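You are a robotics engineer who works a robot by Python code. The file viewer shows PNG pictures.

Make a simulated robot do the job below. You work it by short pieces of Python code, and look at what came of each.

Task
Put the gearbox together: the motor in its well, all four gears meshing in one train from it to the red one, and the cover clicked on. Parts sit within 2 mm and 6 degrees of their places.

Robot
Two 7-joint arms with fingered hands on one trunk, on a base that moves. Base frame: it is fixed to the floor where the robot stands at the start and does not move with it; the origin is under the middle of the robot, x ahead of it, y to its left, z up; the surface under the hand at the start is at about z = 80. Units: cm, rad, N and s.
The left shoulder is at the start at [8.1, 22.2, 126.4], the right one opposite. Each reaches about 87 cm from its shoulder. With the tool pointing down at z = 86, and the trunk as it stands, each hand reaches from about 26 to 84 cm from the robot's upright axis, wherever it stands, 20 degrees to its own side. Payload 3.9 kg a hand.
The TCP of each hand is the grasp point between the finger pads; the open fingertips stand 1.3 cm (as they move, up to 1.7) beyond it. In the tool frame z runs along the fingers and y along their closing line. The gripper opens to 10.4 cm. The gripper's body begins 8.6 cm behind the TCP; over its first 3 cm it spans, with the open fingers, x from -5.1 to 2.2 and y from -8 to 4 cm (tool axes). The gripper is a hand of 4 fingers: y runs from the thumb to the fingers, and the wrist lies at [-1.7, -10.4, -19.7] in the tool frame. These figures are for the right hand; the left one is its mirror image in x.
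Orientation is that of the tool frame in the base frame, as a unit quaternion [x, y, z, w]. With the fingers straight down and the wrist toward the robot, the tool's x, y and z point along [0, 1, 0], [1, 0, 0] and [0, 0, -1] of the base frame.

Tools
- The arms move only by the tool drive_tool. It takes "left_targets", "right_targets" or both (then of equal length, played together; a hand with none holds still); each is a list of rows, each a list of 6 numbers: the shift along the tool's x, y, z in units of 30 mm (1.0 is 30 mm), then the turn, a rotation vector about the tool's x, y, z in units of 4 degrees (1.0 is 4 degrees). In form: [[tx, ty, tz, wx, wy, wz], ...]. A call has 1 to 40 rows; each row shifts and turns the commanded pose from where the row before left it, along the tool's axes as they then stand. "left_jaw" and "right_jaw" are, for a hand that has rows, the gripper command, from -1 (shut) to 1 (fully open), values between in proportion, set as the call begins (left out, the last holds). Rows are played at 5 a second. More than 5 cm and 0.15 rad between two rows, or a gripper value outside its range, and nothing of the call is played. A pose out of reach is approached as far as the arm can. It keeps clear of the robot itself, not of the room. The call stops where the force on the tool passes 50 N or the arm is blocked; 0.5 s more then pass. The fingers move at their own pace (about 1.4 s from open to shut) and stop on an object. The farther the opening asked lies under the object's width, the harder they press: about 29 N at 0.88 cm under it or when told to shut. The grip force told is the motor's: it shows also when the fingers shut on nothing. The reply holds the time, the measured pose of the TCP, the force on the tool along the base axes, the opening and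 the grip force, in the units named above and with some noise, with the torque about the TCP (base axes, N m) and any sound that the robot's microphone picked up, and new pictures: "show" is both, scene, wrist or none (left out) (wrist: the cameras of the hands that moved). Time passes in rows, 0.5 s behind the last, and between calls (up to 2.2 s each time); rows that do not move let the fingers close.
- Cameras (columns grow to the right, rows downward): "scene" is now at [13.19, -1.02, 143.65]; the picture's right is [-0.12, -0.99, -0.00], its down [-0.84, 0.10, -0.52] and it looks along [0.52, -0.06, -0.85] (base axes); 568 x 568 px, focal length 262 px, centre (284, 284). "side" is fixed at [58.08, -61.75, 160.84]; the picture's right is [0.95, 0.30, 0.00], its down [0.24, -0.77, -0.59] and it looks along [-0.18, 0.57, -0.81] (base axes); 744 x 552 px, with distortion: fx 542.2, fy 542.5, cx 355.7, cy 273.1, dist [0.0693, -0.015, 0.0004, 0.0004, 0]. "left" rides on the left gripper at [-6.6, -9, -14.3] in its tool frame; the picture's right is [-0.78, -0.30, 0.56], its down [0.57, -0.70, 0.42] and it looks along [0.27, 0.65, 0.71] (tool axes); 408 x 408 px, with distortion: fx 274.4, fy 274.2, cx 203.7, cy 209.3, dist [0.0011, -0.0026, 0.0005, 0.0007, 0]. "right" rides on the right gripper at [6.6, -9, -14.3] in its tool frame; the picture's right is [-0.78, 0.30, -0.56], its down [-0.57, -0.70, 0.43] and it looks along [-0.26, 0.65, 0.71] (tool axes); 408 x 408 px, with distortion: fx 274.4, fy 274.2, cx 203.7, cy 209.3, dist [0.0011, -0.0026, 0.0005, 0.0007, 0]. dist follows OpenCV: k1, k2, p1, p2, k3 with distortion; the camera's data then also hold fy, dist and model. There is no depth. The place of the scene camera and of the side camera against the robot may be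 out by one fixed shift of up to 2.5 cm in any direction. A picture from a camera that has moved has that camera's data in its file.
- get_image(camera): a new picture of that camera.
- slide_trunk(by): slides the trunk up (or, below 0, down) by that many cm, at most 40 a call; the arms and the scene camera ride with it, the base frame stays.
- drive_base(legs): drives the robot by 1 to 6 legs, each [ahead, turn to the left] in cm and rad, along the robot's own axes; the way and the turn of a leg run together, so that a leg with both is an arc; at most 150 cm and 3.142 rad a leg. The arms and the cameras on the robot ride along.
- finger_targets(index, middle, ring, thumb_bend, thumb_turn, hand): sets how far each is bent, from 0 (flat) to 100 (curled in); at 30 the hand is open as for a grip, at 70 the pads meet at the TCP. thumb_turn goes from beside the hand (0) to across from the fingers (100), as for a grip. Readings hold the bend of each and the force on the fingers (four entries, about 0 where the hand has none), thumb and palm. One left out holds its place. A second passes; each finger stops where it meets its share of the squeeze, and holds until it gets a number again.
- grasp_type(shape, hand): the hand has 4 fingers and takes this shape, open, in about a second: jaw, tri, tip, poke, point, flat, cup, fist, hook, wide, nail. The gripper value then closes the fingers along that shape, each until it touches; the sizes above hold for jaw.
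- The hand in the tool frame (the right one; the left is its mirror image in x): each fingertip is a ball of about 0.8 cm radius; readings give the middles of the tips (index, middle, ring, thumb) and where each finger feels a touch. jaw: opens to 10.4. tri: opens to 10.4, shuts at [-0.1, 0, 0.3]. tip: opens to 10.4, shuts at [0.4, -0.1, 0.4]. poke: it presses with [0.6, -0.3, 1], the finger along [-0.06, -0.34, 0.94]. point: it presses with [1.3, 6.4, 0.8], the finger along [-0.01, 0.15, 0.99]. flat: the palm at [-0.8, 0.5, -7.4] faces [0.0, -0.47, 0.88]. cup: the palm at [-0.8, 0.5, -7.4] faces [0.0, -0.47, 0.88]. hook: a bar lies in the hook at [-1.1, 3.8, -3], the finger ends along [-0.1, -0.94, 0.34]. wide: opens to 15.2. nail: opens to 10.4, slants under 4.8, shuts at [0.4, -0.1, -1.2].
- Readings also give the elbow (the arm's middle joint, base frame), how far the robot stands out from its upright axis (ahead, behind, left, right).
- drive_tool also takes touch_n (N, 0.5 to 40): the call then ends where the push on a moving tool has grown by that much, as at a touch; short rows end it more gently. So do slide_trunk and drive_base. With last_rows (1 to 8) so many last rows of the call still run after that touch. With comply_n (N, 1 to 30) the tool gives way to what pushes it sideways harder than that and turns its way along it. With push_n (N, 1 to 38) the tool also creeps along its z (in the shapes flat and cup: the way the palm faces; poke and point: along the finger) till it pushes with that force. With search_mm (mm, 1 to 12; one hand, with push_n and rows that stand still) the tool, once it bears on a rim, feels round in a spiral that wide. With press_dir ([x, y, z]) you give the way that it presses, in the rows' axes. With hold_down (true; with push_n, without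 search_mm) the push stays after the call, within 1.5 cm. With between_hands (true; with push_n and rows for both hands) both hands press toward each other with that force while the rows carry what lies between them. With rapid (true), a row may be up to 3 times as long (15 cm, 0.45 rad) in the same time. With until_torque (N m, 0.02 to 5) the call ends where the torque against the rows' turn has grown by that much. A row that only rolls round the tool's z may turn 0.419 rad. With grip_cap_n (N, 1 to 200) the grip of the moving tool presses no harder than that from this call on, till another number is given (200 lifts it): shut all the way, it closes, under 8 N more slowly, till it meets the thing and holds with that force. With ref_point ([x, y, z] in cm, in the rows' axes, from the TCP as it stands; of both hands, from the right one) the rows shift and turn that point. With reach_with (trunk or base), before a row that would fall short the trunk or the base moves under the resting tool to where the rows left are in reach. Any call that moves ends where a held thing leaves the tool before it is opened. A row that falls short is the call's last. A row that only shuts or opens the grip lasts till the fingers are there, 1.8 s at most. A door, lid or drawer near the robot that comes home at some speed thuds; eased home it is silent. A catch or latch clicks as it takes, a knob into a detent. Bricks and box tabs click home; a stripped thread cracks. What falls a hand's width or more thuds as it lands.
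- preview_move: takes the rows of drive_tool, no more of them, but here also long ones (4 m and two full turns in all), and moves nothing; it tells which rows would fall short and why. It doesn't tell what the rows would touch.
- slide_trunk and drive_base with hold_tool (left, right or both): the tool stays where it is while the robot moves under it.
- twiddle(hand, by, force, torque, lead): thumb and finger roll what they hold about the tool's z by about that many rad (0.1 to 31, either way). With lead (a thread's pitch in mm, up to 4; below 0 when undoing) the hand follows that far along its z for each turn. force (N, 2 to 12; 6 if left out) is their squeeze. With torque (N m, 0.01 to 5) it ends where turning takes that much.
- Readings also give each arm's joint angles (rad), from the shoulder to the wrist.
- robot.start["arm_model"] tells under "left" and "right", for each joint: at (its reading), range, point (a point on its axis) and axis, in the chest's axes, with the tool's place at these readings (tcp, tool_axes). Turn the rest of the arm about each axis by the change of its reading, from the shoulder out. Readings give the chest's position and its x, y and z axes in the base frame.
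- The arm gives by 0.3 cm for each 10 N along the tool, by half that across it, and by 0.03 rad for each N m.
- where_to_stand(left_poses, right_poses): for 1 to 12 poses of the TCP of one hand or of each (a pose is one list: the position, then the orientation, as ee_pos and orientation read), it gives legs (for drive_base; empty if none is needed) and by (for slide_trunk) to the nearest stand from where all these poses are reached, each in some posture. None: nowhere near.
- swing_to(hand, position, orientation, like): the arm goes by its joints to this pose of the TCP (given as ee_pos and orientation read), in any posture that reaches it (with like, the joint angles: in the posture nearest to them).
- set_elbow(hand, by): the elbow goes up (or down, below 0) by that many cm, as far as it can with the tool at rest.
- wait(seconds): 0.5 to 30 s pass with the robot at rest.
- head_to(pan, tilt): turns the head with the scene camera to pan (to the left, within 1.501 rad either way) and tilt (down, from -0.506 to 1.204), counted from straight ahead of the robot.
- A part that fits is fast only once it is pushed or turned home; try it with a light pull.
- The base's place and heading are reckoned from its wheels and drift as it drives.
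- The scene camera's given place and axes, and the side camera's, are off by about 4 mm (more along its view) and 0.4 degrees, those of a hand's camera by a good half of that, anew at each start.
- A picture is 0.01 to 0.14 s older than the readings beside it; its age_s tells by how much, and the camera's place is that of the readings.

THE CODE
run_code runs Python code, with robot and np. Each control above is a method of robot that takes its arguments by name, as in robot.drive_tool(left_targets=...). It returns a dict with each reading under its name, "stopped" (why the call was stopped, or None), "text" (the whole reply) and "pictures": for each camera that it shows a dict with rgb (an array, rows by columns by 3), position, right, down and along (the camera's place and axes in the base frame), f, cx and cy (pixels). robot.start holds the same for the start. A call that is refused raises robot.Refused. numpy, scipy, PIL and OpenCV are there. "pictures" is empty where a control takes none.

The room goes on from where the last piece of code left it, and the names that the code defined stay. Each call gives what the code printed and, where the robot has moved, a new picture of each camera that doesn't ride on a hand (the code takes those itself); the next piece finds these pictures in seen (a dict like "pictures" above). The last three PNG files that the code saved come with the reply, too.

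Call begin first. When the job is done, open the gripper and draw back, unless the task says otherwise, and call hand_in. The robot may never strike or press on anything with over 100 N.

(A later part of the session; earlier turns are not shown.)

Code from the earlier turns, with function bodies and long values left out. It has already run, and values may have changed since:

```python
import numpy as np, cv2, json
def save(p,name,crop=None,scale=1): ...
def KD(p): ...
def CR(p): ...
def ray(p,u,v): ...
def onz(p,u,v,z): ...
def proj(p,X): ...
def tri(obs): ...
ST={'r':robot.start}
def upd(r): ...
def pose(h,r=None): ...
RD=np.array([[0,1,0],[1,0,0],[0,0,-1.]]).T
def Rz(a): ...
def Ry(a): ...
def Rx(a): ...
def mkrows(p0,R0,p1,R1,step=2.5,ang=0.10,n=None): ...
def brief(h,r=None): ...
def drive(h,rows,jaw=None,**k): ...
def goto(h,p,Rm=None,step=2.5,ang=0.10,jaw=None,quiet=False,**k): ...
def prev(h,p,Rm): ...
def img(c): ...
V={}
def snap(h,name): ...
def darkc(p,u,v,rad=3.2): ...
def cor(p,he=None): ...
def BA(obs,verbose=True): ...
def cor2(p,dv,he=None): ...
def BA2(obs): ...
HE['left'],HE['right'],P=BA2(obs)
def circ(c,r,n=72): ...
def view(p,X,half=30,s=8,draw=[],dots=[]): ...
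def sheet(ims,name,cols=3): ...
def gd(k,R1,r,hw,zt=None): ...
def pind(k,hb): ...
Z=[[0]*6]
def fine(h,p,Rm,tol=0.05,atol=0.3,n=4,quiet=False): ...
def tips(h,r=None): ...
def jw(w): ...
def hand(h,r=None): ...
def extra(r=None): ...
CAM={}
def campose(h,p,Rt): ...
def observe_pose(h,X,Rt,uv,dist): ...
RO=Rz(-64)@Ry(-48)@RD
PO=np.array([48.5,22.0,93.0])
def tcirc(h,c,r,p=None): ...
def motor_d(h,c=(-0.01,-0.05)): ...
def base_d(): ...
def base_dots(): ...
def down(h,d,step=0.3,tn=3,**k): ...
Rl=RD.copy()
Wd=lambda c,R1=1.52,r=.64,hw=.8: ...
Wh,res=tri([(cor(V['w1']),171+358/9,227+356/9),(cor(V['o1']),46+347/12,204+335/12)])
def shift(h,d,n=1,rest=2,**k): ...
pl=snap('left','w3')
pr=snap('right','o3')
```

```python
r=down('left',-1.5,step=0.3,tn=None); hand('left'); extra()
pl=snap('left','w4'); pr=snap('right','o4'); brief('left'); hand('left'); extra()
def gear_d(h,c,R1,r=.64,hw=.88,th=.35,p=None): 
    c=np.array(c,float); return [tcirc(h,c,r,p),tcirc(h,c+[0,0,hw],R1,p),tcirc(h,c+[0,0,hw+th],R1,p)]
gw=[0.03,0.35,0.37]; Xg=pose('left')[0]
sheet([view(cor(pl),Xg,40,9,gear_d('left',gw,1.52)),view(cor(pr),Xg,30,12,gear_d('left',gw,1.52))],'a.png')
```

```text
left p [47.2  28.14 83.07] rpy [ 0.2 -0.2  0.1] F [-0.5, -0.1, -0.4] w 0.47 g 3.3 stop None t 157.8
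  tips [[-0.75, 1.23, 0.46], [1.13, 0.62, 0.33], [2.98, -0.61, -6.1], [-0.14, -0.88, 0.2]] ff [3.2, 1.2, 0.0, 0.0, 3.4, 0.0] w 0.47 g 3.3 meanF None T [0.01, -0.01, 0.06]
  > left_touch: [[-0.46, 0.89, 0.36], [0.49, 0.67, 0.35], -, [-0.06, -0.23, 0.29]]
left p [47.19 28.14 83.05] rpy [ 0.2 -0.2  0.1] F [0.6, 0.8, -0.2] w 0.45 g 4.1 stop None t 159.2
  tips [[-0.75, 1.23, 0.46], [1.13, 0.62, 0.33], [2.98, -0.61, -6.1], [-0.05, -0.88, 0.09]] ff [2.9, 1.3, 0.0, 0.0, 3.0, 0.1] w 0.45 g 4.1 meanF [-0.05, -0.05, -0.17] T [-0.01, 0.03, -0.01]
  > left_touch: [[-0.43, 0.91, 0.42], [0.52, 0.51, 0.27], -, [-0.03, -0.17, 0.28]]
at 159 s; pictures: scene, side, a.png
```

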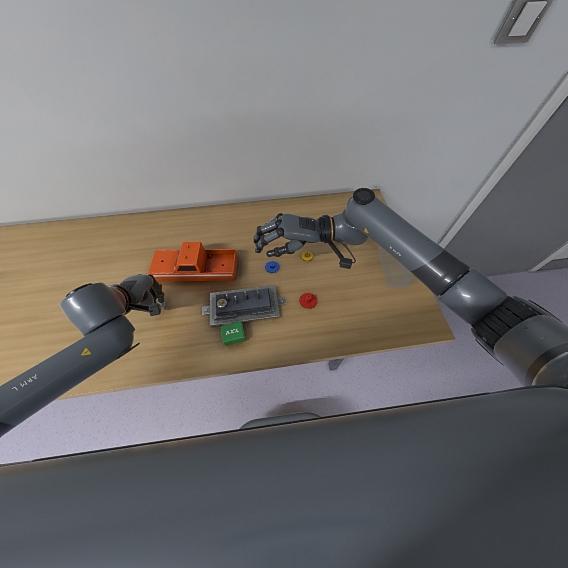

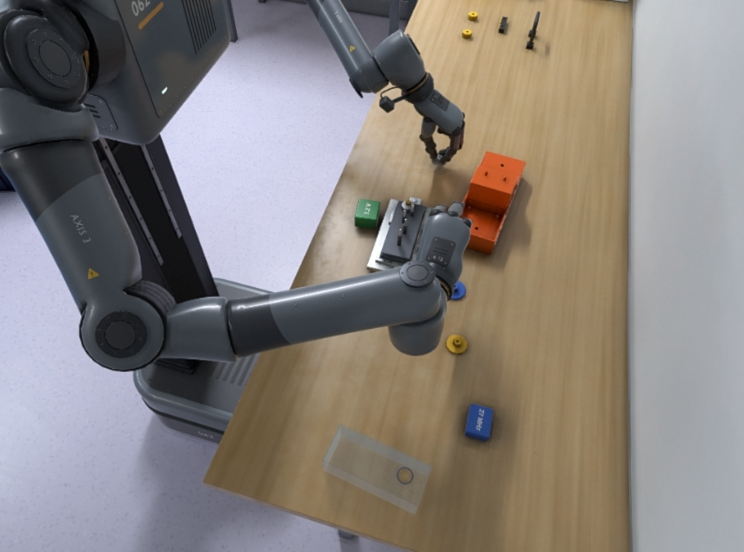

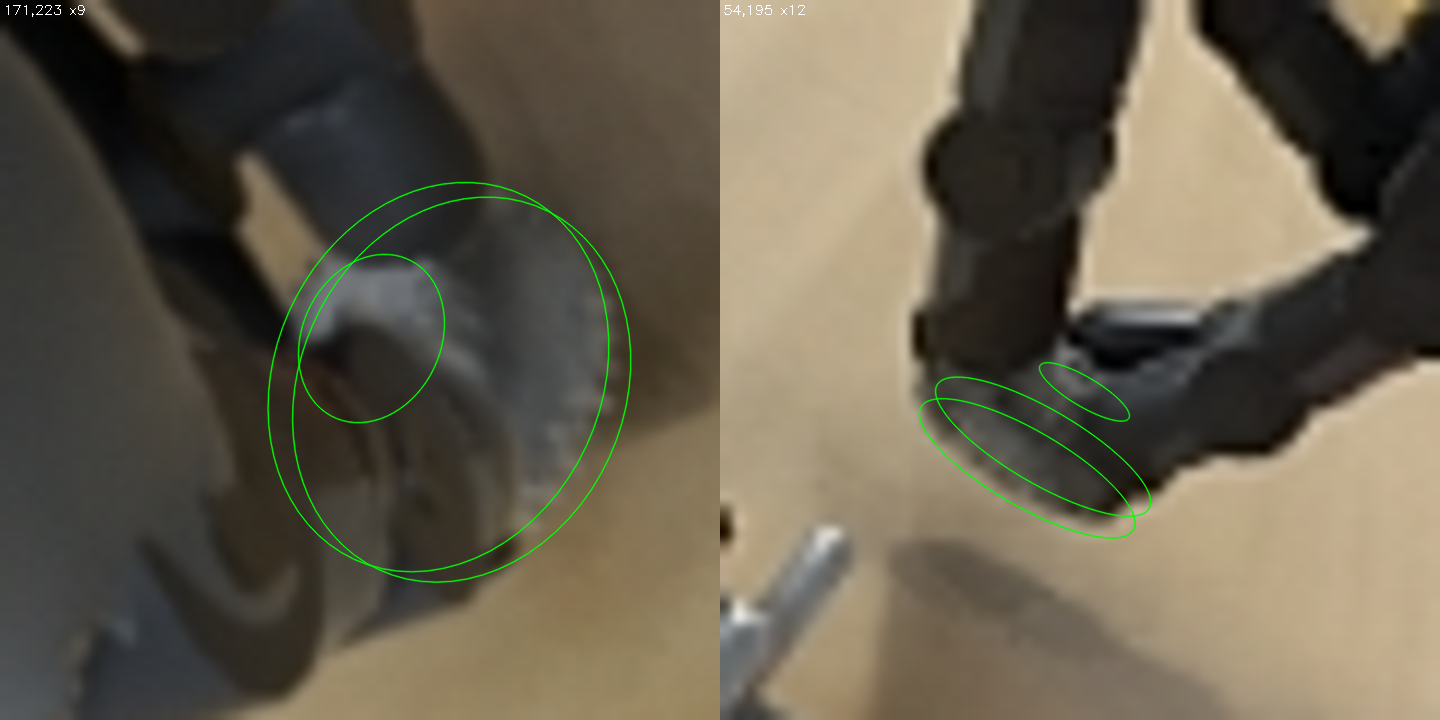

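```python
_view=view
def view(p,X,half=30,s=8,draw=[],dots=[],gam=1.0):
    if gam!=1.0:
        p=dict(p); p['rgb']=(255*(np.asarray(p['rgb'])/255.)**gam).astype(np.uint8)
    return _view(p,X,half,s,draw,dots)
DZ=np.array([0,0,0.2])
for k in P: P[k]=P[k]+DZ
r=down('left',-7,step=1.5,tn=None)
t=np.array([P['p1'][0],P['p1'][1],0])-Rl@np.array([gw[0],gw[1],0])
goto('left',t+[0,0,90.3],Rl,step=2); fine('left',t+[0,0,88.4],Rl,tol=0.1,n=2)
pl=snap('left','w5'); pr=snap('right','o5'); brief('left'); hand('left'); extra()
X=P['p1']
def base_d(): return [circ([*P[k][:2],83.32],.37) for k in('p1','p2','p3','p4')]
sheet([view(cor(pl),X,45,8,gear_d('left',gw,1.52),base_dots(),0.7),view(cor(pr),X,36,10,gear_d('left',gw,1.52),base_dots(),0.7),view(cor(pl),X,45,8,gam=.7),view(cor(pr),X,36,10,gam=.7)],'a.png',2)
save(pl,'b.png',scale=2.5)
```

```text
left p [47.08 28.   90.06] rpy [ 0.2 -0.2  0.1] F [0.0, -0.6, -1.0] w 0.45 g 3.0 stop None t 160.6
left p [45.72 10.1  90.55] rpy [-0.2 -0.2 -0.2] F [0.8, 0.4, 0.4] w 0.32 g 3.4 stop None t 163.0
left p [45.72  9.72 88.2 ] rpy [ 0.2 -0.1  0.2] F [-0.1, 0.2, -0.8] w 0.15 g 3.6 stop None t 165.0
left p [45.72  9.72 88.19] rpy [ 0.2 -0.1  0.2] F [0.0, -0.3, 0.3] w 0.41 g 3.7 stop None t 166.4
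  tips [[-0.75, 1.23, 0.46], [1.13, 0.73, 0.3], [2.98, -0.61, -6.1], [-0.06, -0.9, 0.18]] ff [3.2, 1.8, 0.0, 0.0, 2.6, 0.0] w 0.41 g 3.7 meanF [-0.41, -0.31, -0.24] T [-0.01, 0.01, -0.03]
  > left_touch: [[-0.42, 0.9, 0.42], [0.61, 0.56, 0.3], -, [-0.04, -0.17, 0.32]]
at 166 s; pictures: scene, side, a.png, b.png
```

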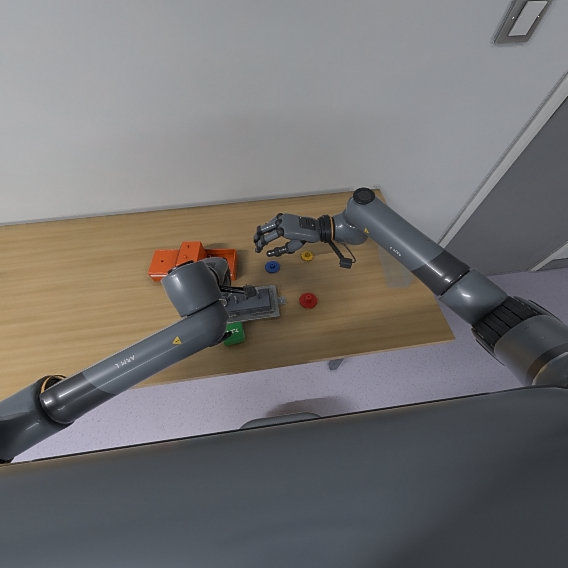

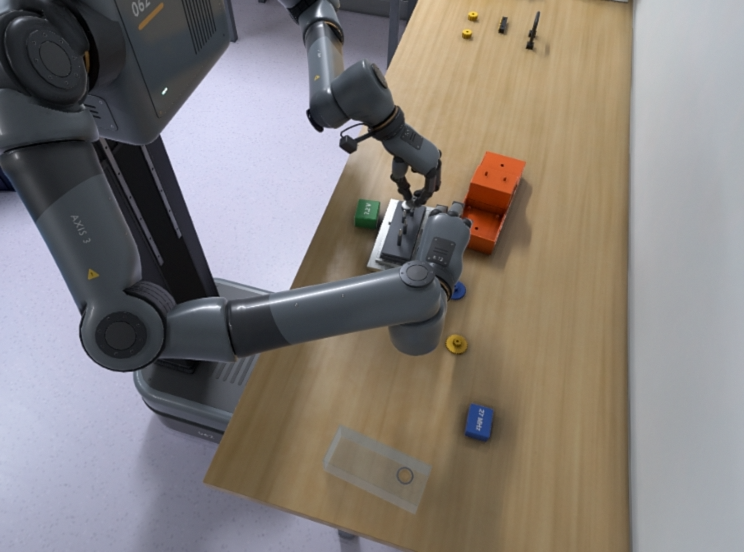

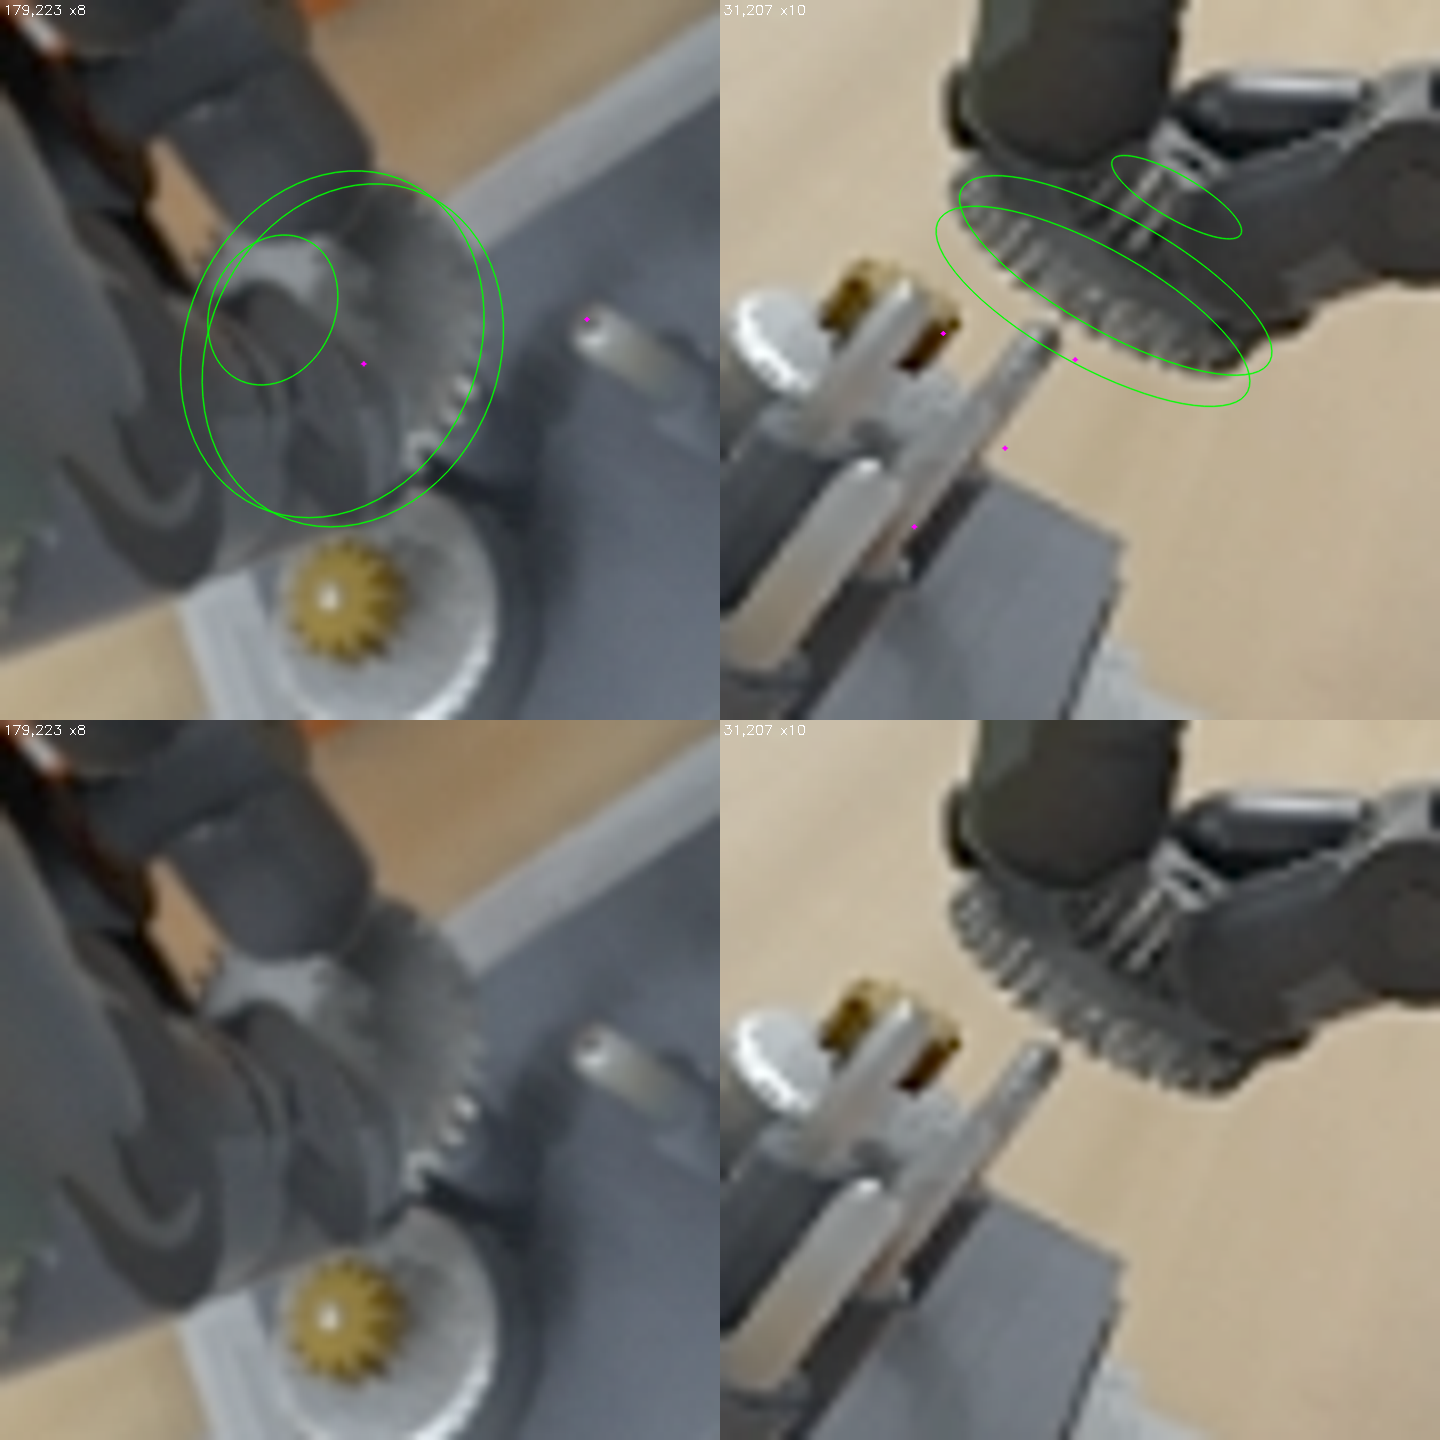

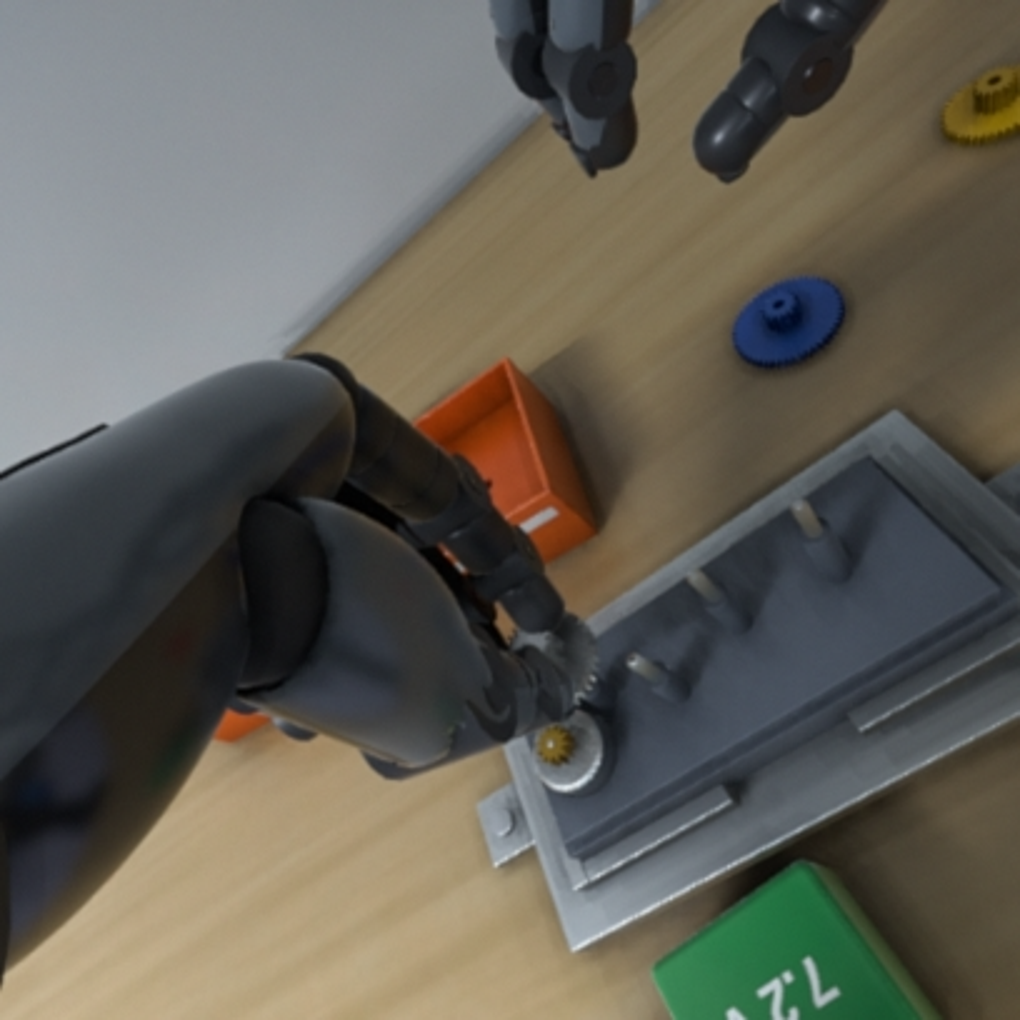

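```python
r=down('left',0.5,step=0.1,tn=1.8); 
r=down('left',0.6,step=0.1,tn=1.8); hand('left'); extra()
pl=snap('left','w6'); pr=snap('right','o6'); brief('left'); hand('left'); extra()
sheet([view(cor(pl),X,45,8,gam=.7),view(cor(pr),X,36,10,gam=.7)],'a.png',2)
```

```text
left p [45.73  9.76 88.01] rpy [ 0.2 -0.1  0.2] F [-0.3, 0.6, 0.9] w 0.42 g 3.7 stop None t 167.9
left p [45.73  9.7  87.  ] rpy [ 0.2 -0.1  0.2] F [-1.8, -0.1, -0.2] w 0.22 g 4.1 stop None t 169.6
  tips [[-0.82, 1.18, 0.37], [1.08, 0.61, 0.29], [2.98, -0.61, -6.1], [-0.14, -0.93, 0.3]] ff [2.7, 1.2, 0.0, 0.0, 2.6, 0.1] w 0.22 g 4.1 meanF None T [0.0, 0.01, -0.02]
  > left_touch: [[-0.41, 0.79, 0.42], [0.45, 0.49, 0.28], -, [-0.02, -0.32, 0.47]]
left p [45.74  9.7  87.01] rpy [ 0.2 -0.1  0.2] F [-1.1, -0.3, 0.1] w 0.45 g 3.5 stop None t 171.0
  tips [[-0.83, 1.25, 0.43], [1.05, 0.69, 0.25], [2.98, -0.61, -6.1], [0.0, -0.89, 0.15]] ff [3.2, 1.4, 0.0, 0.0, 2.7, 0.0] w 0.45 g 3.5 meanF [0.02, -0.24, -0.11] T [-0.03, 0.03, 0.01]
  > left_touch: [[-0.38, 0.91, 0.4], [0.59, 0.58, 0.35], -, [0.07, -0.35, 0.24]]
at 171 s; pictures: scene, side, a.png
```

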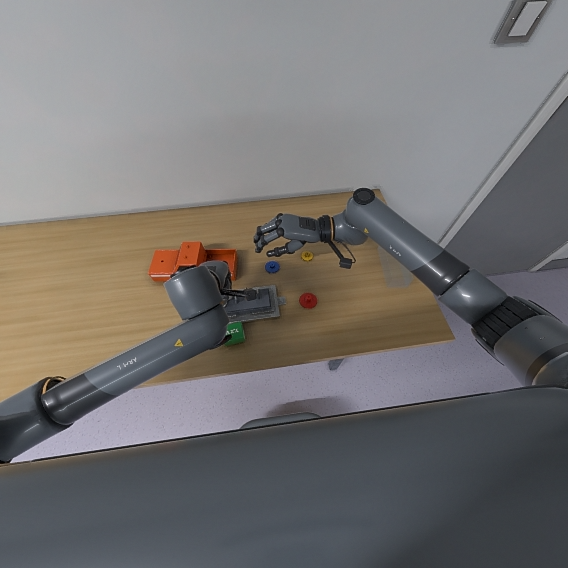

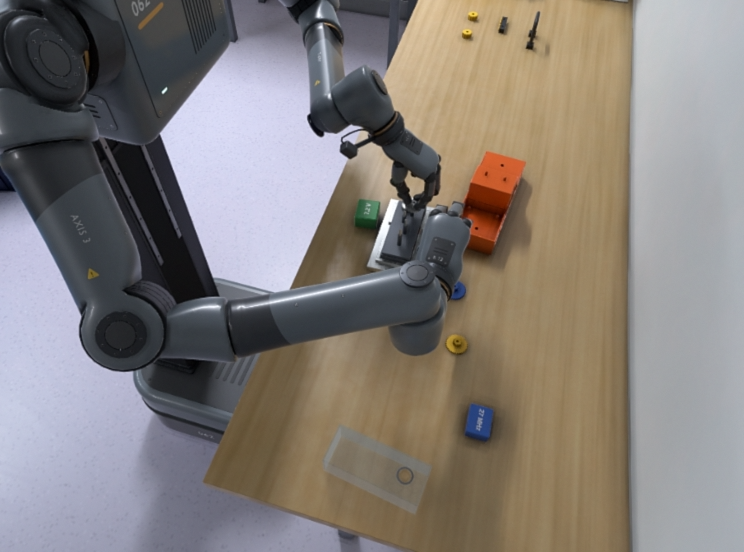

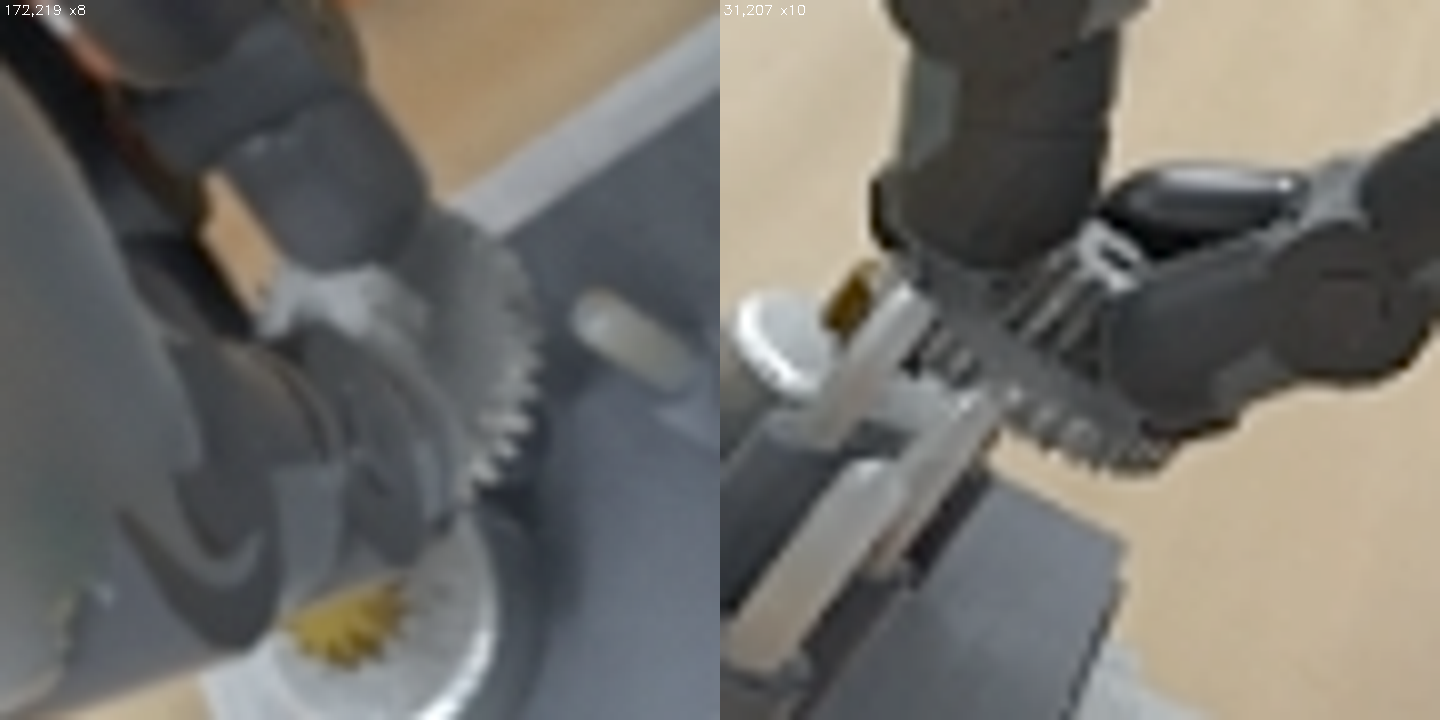

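```python
r=down('left',1.1,step=0.08,tn=1.8); hand('left'); extra()
pl=snap('left','w7'); pr=snap('right','o7'); brief('left'); hand('left'); extra()
sheet([view(cor(pl),X,45,8,gam=.7),view(cor(pr),X,36,10,gam=.7)],'a.png',2)
```

```text
left p [45.87  9.73 86.22] rpy [ 0.2 -0.2  0.2] F [0.0, -0.7, 0.6] w 0.46 g 3.9 stop None t 174.0
  tips [[-0.8, 1.06, 0.43], [1.05, 0.69, 0.25], [2.98, -0.61, -6.1], [0.0, -0.89, 0.15]] ff [3.9, 1.6, 0.1, 0.0, 2.4, 0.0] w 0.46 g 3.9 meanF None T [0.02, -0.01, -0.02]
  > left_touch: [[-0.42, 0.92, 0.44], [0.51, 0.6, 0.37], -, [0.03, -0.11, 0.29]]
left p [45.85  9.73 86.22] rpy [ 0.2 -0.2  0.2] F [1.2, 0.5, 0.2] w 0.46 g 3.6 stop None t 175.4
  tips [[-0.8, 1.06, 0.43], [1.05, 0.69, 0.25], [2.98, -0.61, -6.1], [0.0, -0.89, 0.15]] ff [4.3, 1.7, 0.0, 0.1, 2.2, 0.0] w 0.46 g 3.6 meanF [0.91, -0.14, 0.95] T [-0.01, 0.01, 0.0]
  > left_touch: [[-0.4, 0.93, 0.58], [0.53, 0.57, 0.42], -, [0.03, -0.16, 0.36]]
at 175 s; pictures: scene, side, a.png
```

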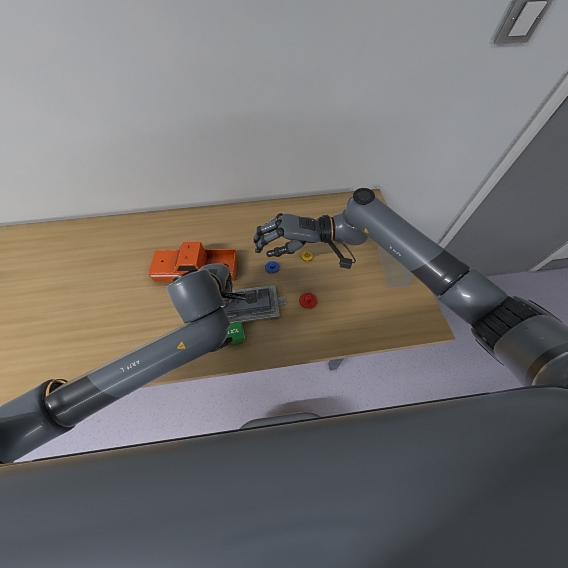

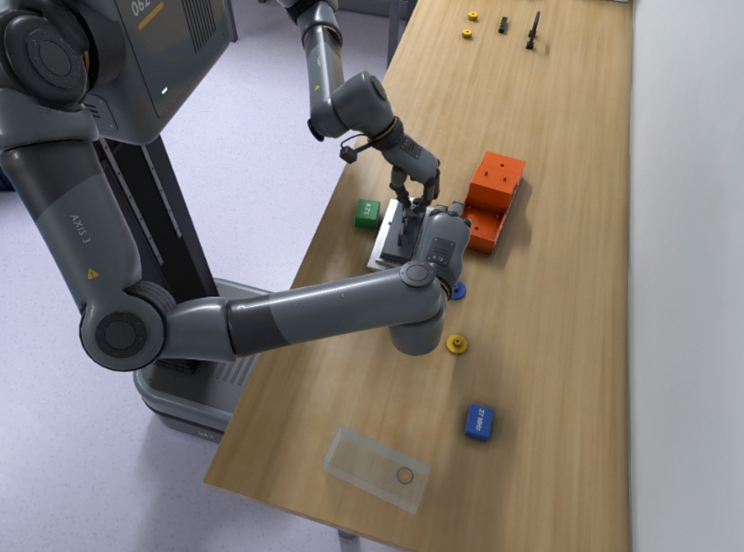

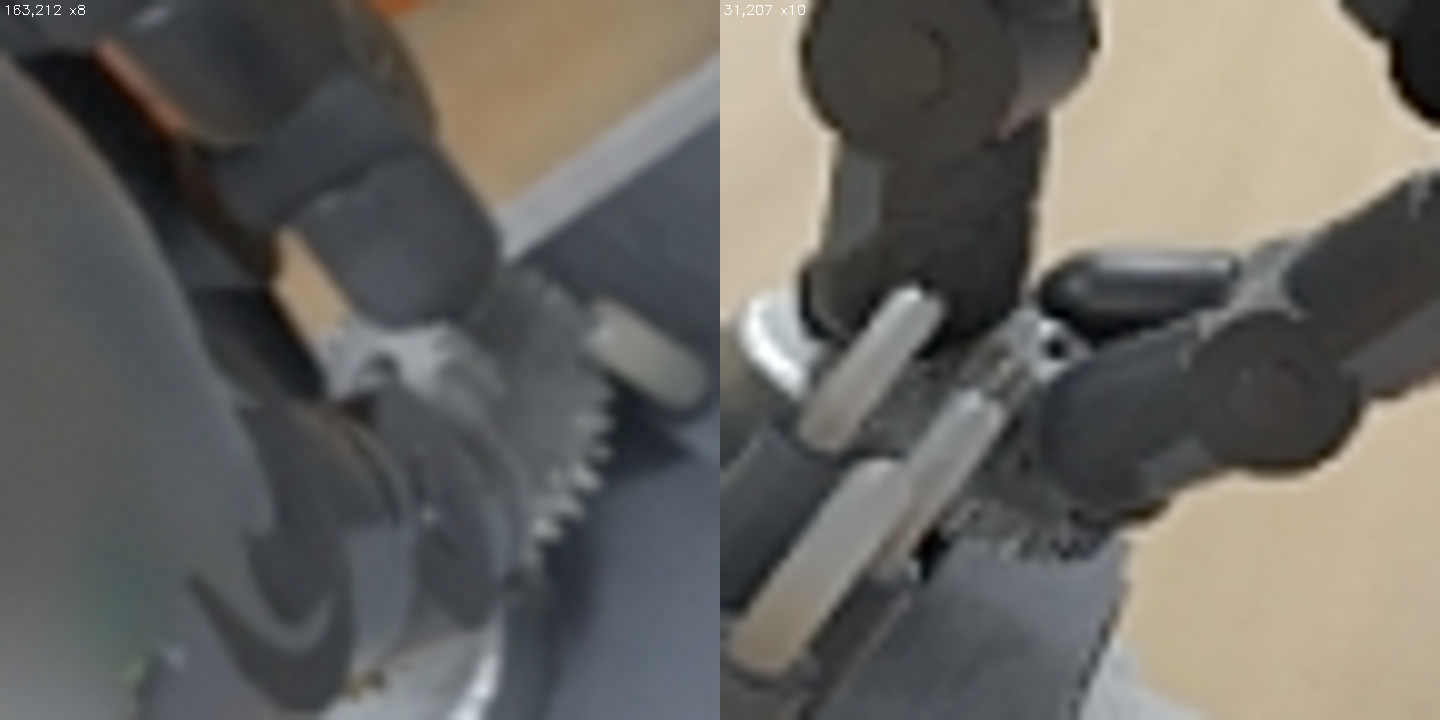

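```python
r=down('left',0.4,step=0.08,tn=1.8); hand('left'); extra()
r=drive('left',Z*3,jw(1.4)); hand('left'); brief('left')
r=down('left',-4,step=0.8,tn=None); extra()
r=drive('left',Z*2,jw(6))
pl=snap('left','w8'); pr=snap('right','o8'); brief('left')
sheet([view(cor(pl),X,40,9,gam=.8),view(cor(pr),X,36,10,gam=.8)],'a.png',2)
```

```text
left p [45.85  9.72 86.23] rpy [ 0.2 -0.2  0.2] F [0.0, 1.2, 1.1] w 0.39 g 3.9 stop stopped in row 2 (left hand): the force on the tool changed by as much as was asked; the commanded pose now lies on the row's line, as far along as the tool got t 176.3
  tips [[-0.8, 1.06, 0.43], [1.06, 0.61, 0.24], [2.98, -0.61, -6.1], [0.0, -0.89, 0.15]] ff [3.9, 1.9, 0.0, 0.0, 2.6, 0.1] w 0.39 g 3.9 meanF None T [0.01, -0.02, -0.01]
  > left_touch: [[-0.39, 0.89, 0.49], [0.53, 0.66, 0.33], -, [0.05, -0.15, 0.31]]
  > stopped in row 2 (left hand): the force on the tool changed by as much as was asked; the commanded pose now lies on the row's line, as far along as the tool got
  tips [[-0.81, 1.55, 0.37], [1.14, 1.32, 0.39], [2.96, -0.67, -5.46], [0.07, -1.5, 0.31]] ff [0.6, 0.3, 0.0, 0.1, 0.1, 0.0] w 1.3 g 0.1 meanF [0.32, 0.0, 0.41] T [0.06, 0.01, -0.01]
left p [45.69  9.76 86.23] rpy [ 0.2 -0.2  0.2] F [-1.1, -0.1, 1.0] w 1.3 g 0.1 stop None t 178.2
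left p [45.9   9.84 90.24] rpy [ 0.2 -0.1  0.2] F [-0.1, 0.7, -0.9] w 1.4 g 0.1 stop None t 179.6
left p [45.91  9.83 90.22] rpy [ 0.2 -0.1  0.2] F [-0.1, -0.1, -0.2] w 5.95 g 0.0 stop None t 182.4
at 182 s; pictures: scene, side, a.png
```

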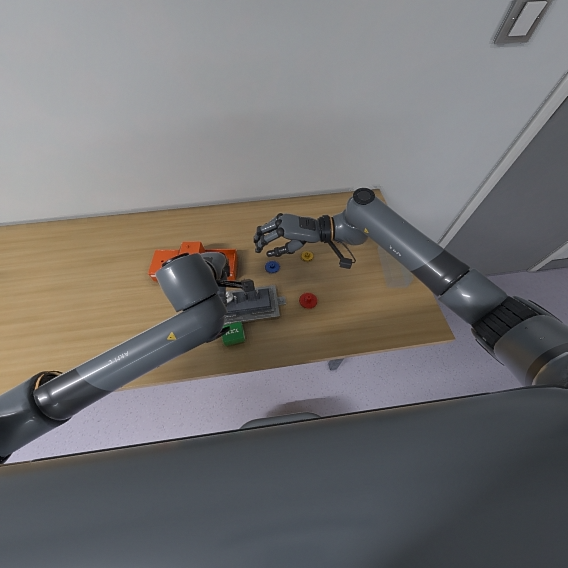

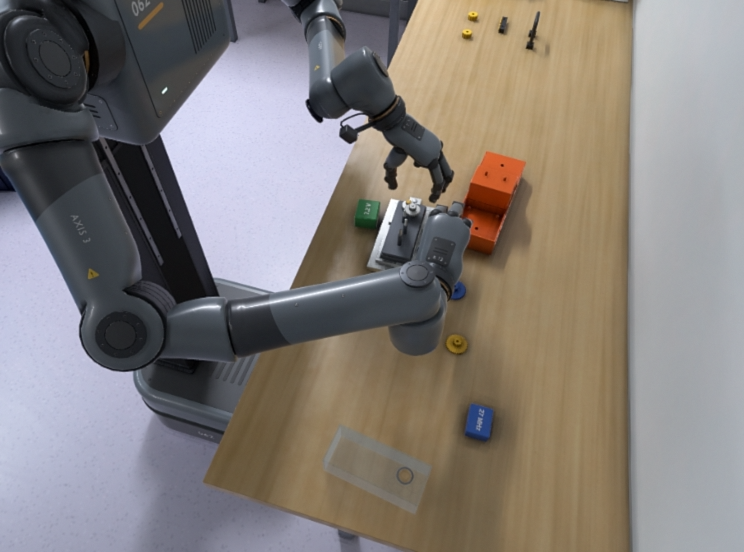

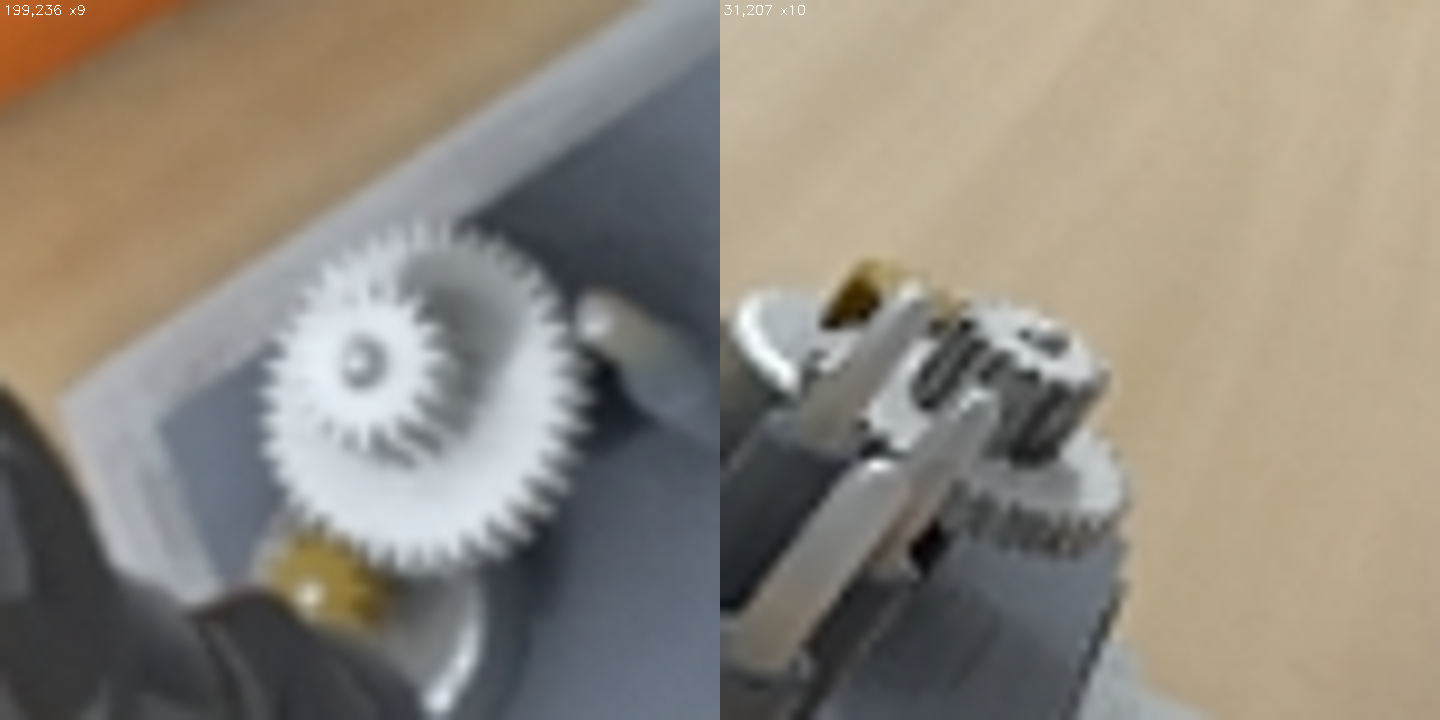

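```python
goto('left',[47,20,95],Rl,jaw=jw(2.0)); goto('left',PO+[0,0,0],RO)
for yaw,pit,uv,dist in [(0,-55,(70,290),19),(20,-60,(70,290),19),(30,-60,(60,300),18),(10,-65,(60,280),18)]:
    Rt=Rz(yaw)@Ry(pit)@RD; p,d=observe_pose('right',[45.7,9,85],Rt,uv,dist)
    print(yaw,pit,'tcp',p,'cam',p+Rt@CAM['right'][0],'dir',d,'wrist',p+Rt@[-1.7,-10.4,-19.7]); print(prev('right',p,Rt))
```

```text
left p [46.93 19.97 95.18] rpy [ 0.2 -0.2  0.2] F [0.3, -0.3, -0.2] w 2.14 g 0.0 stop None t 183.9
left p [48.29 22.08 92.67] rpy [ -0.4 -48.  -63.7] F [0.6, 0.6, 0.2] w 1.98 g 0.1 stop None t 187.3
0 -55 tcp [44.612  3.013 90.69 ] cam [27.866  9.893 91.493] dir [ 0.939 -0.047 -0.342] wrist [22.509  1.313 93.47 ]
every row is in reach
right fingertips at the last pose, as now bent (base frame): [[45.9, 3.8, 91.9], [45.9, 1.9, 91.9], [39.8, 0.0, 93.2], [43.7, 3.0, 89.0]]
20 -60 tcp [46.263  2.834 90.573] cam [28.169  3.569 89.914] dir [ 0.923  0.286 -0.259] wrist [25.926 -6.377 91.417]
every row is in reach
right fingertips at the last pose, as now bent (base frame): [[47.1, 4.0, 91.8], [47.8, 2.2, 91.9], [42.6, -1.7, 92.6], [45.6, 2.6, 88.8]]
30 -60 tcp [48.409  3.444 90.97 ] cam [30.462  1.026 90.311] dir [ 0.847  0.443 -0.295] wrist [29.98  -9.159 91.813]
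every row is in reach
right fingertips at the last pose, as now bent (base frame): [[49.0, 4.8, 92.3], [50.0, 3.1, 92.3], [45.6, -1.6, 93.0], [47.8, 3.1, 89.2]]
10 -65 tcp [45.769  2.103 90.046] cam [28.197  5.99  87.929] dir [ 0.972  0.167 -0.163] wrist [24.153 -3.435 88.946]
right hand would fall short: row 8 (row 8: the arm would meet the robot's body; short by 0.5 cm and 0.087 rad; another posture of the arm reaches the last pose; with reach_with the robot looks for a place from which the rows are in reach)
right fingertips at the last pose, as now bent (base frame): [[46.7, 3.1, 91.4], [47.0, 1.2, 91.5], [41.2, -1.7, 91.6], [45.2, 2.0, 88.2]]
at 187 s; pictures: scene, side
```

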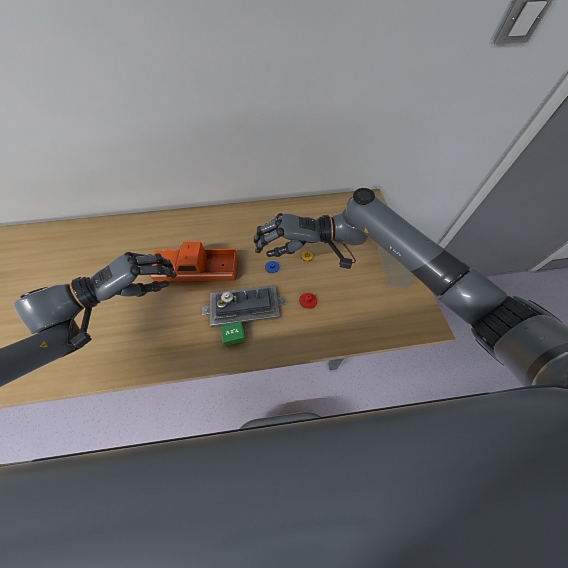

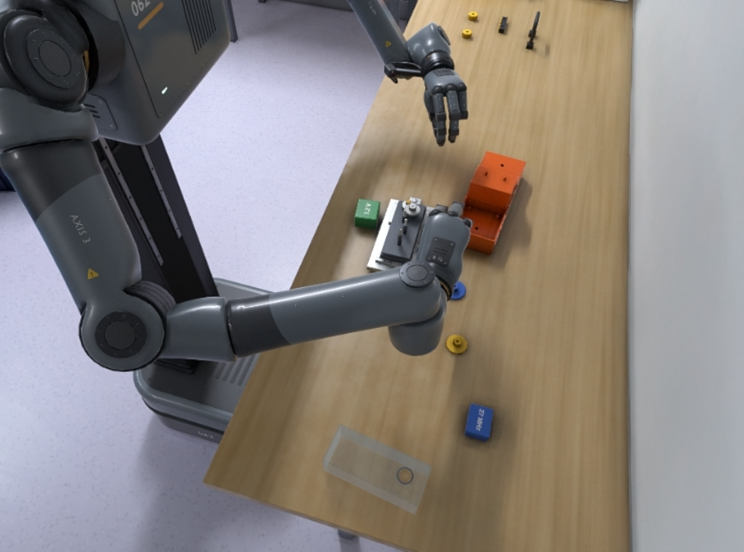

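```python
RF=Rz(32)@Ry(-58)@RD; PF=np.array([48.8,0.0,92.0])
goto('right',PF,RF); print(ST['r']['right_joint angles'],ST['r']['right_elbow'])
pl=snap('left','f1l'); pr=snap('right','f1r')
Xw=[45.7,10,85]
sheet([view(cor(pl),Xw,36,10,gam=.8),view(cor(pr),Xw,40,9,gam=.8)],'a.png',2); save(pr,'b.png',scale=2.5)
```

```text
right p [48.79  0.02 91.87] rpy [  0.2 -57.9  31.9] F [0.1, 0.4, 0.1] w 2.17 g 0.0 stop None t 190.0
[-0.237, 0.429, -0.538, 2.096, 1.977, 0.035, -1.737] [2.3, -33.23, 99.33]
at 191 s; pictures: scene, side, a.png, b.png
```

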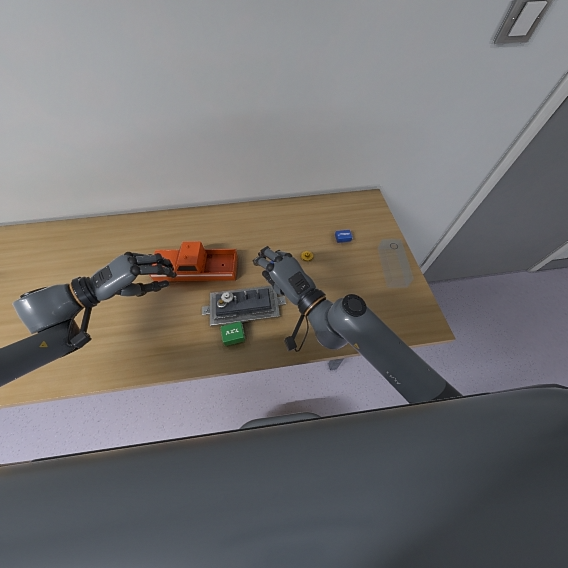

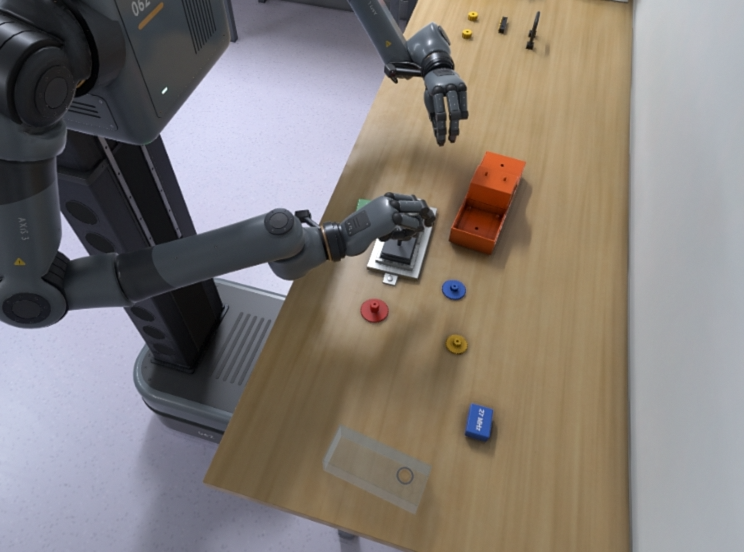

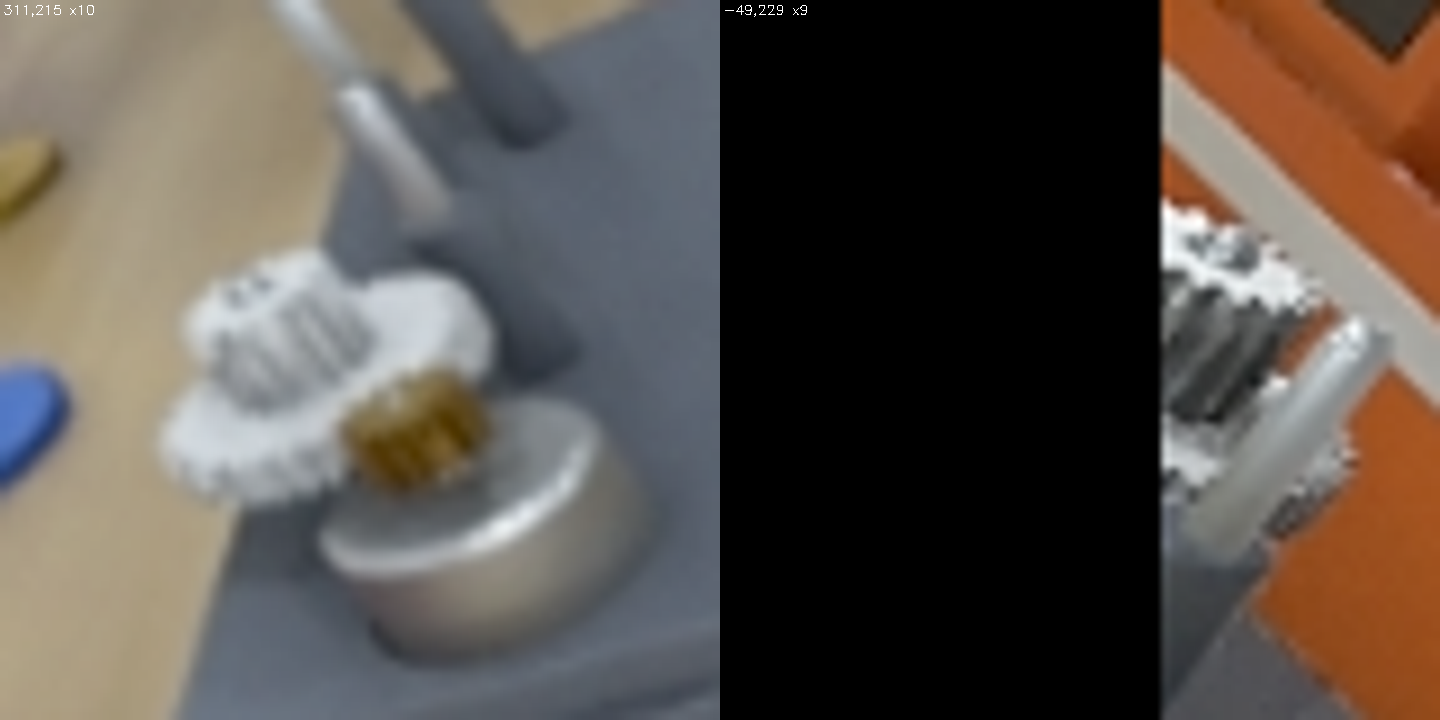

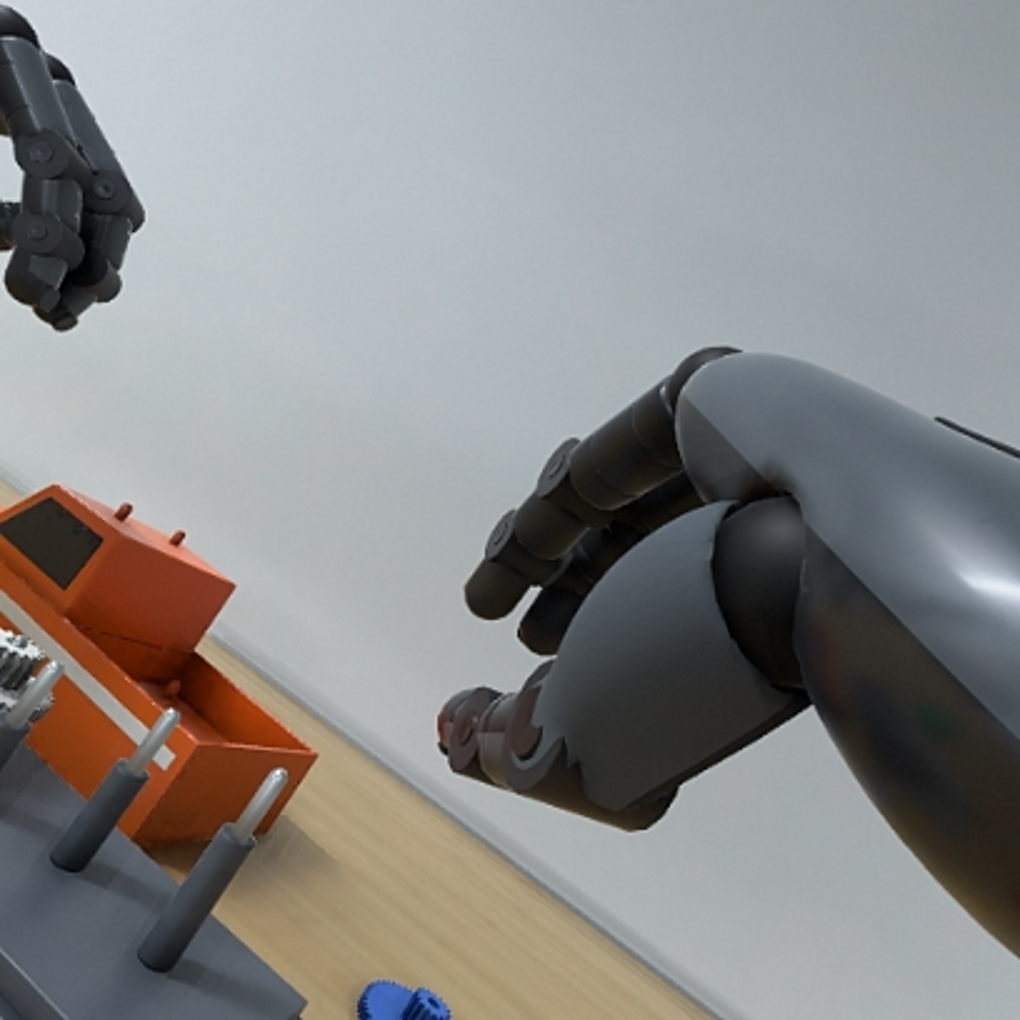

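```python
RF=Rz(25)@Ry(-58)@RD; PF=np.array([47.0,6.5,91.3])
goto('right',PF,RF); print(ST['r']['right_joint angles'],ST['r']['right_elbow'])
pr=snap('right','f2r')
sheet([view(cor(pr),Xw,50,12,gam=1)],'a.png',2); save(pr,'b.png',scale=2.5)
```

```text
right p [47.11  6.66 91.27] rpy [  0.1 -58.1  24.7] F [-0.3, 0.2, -0.3] w 2.17 g 0.0 stop None t 192.4
[-0.298, 0.197, -0.716, 2.04, 1.663, 0.213, -1.714] [0.18, -26.21, 97.63]
at 193 s; pictures: scene, side, a.png, b.png
```

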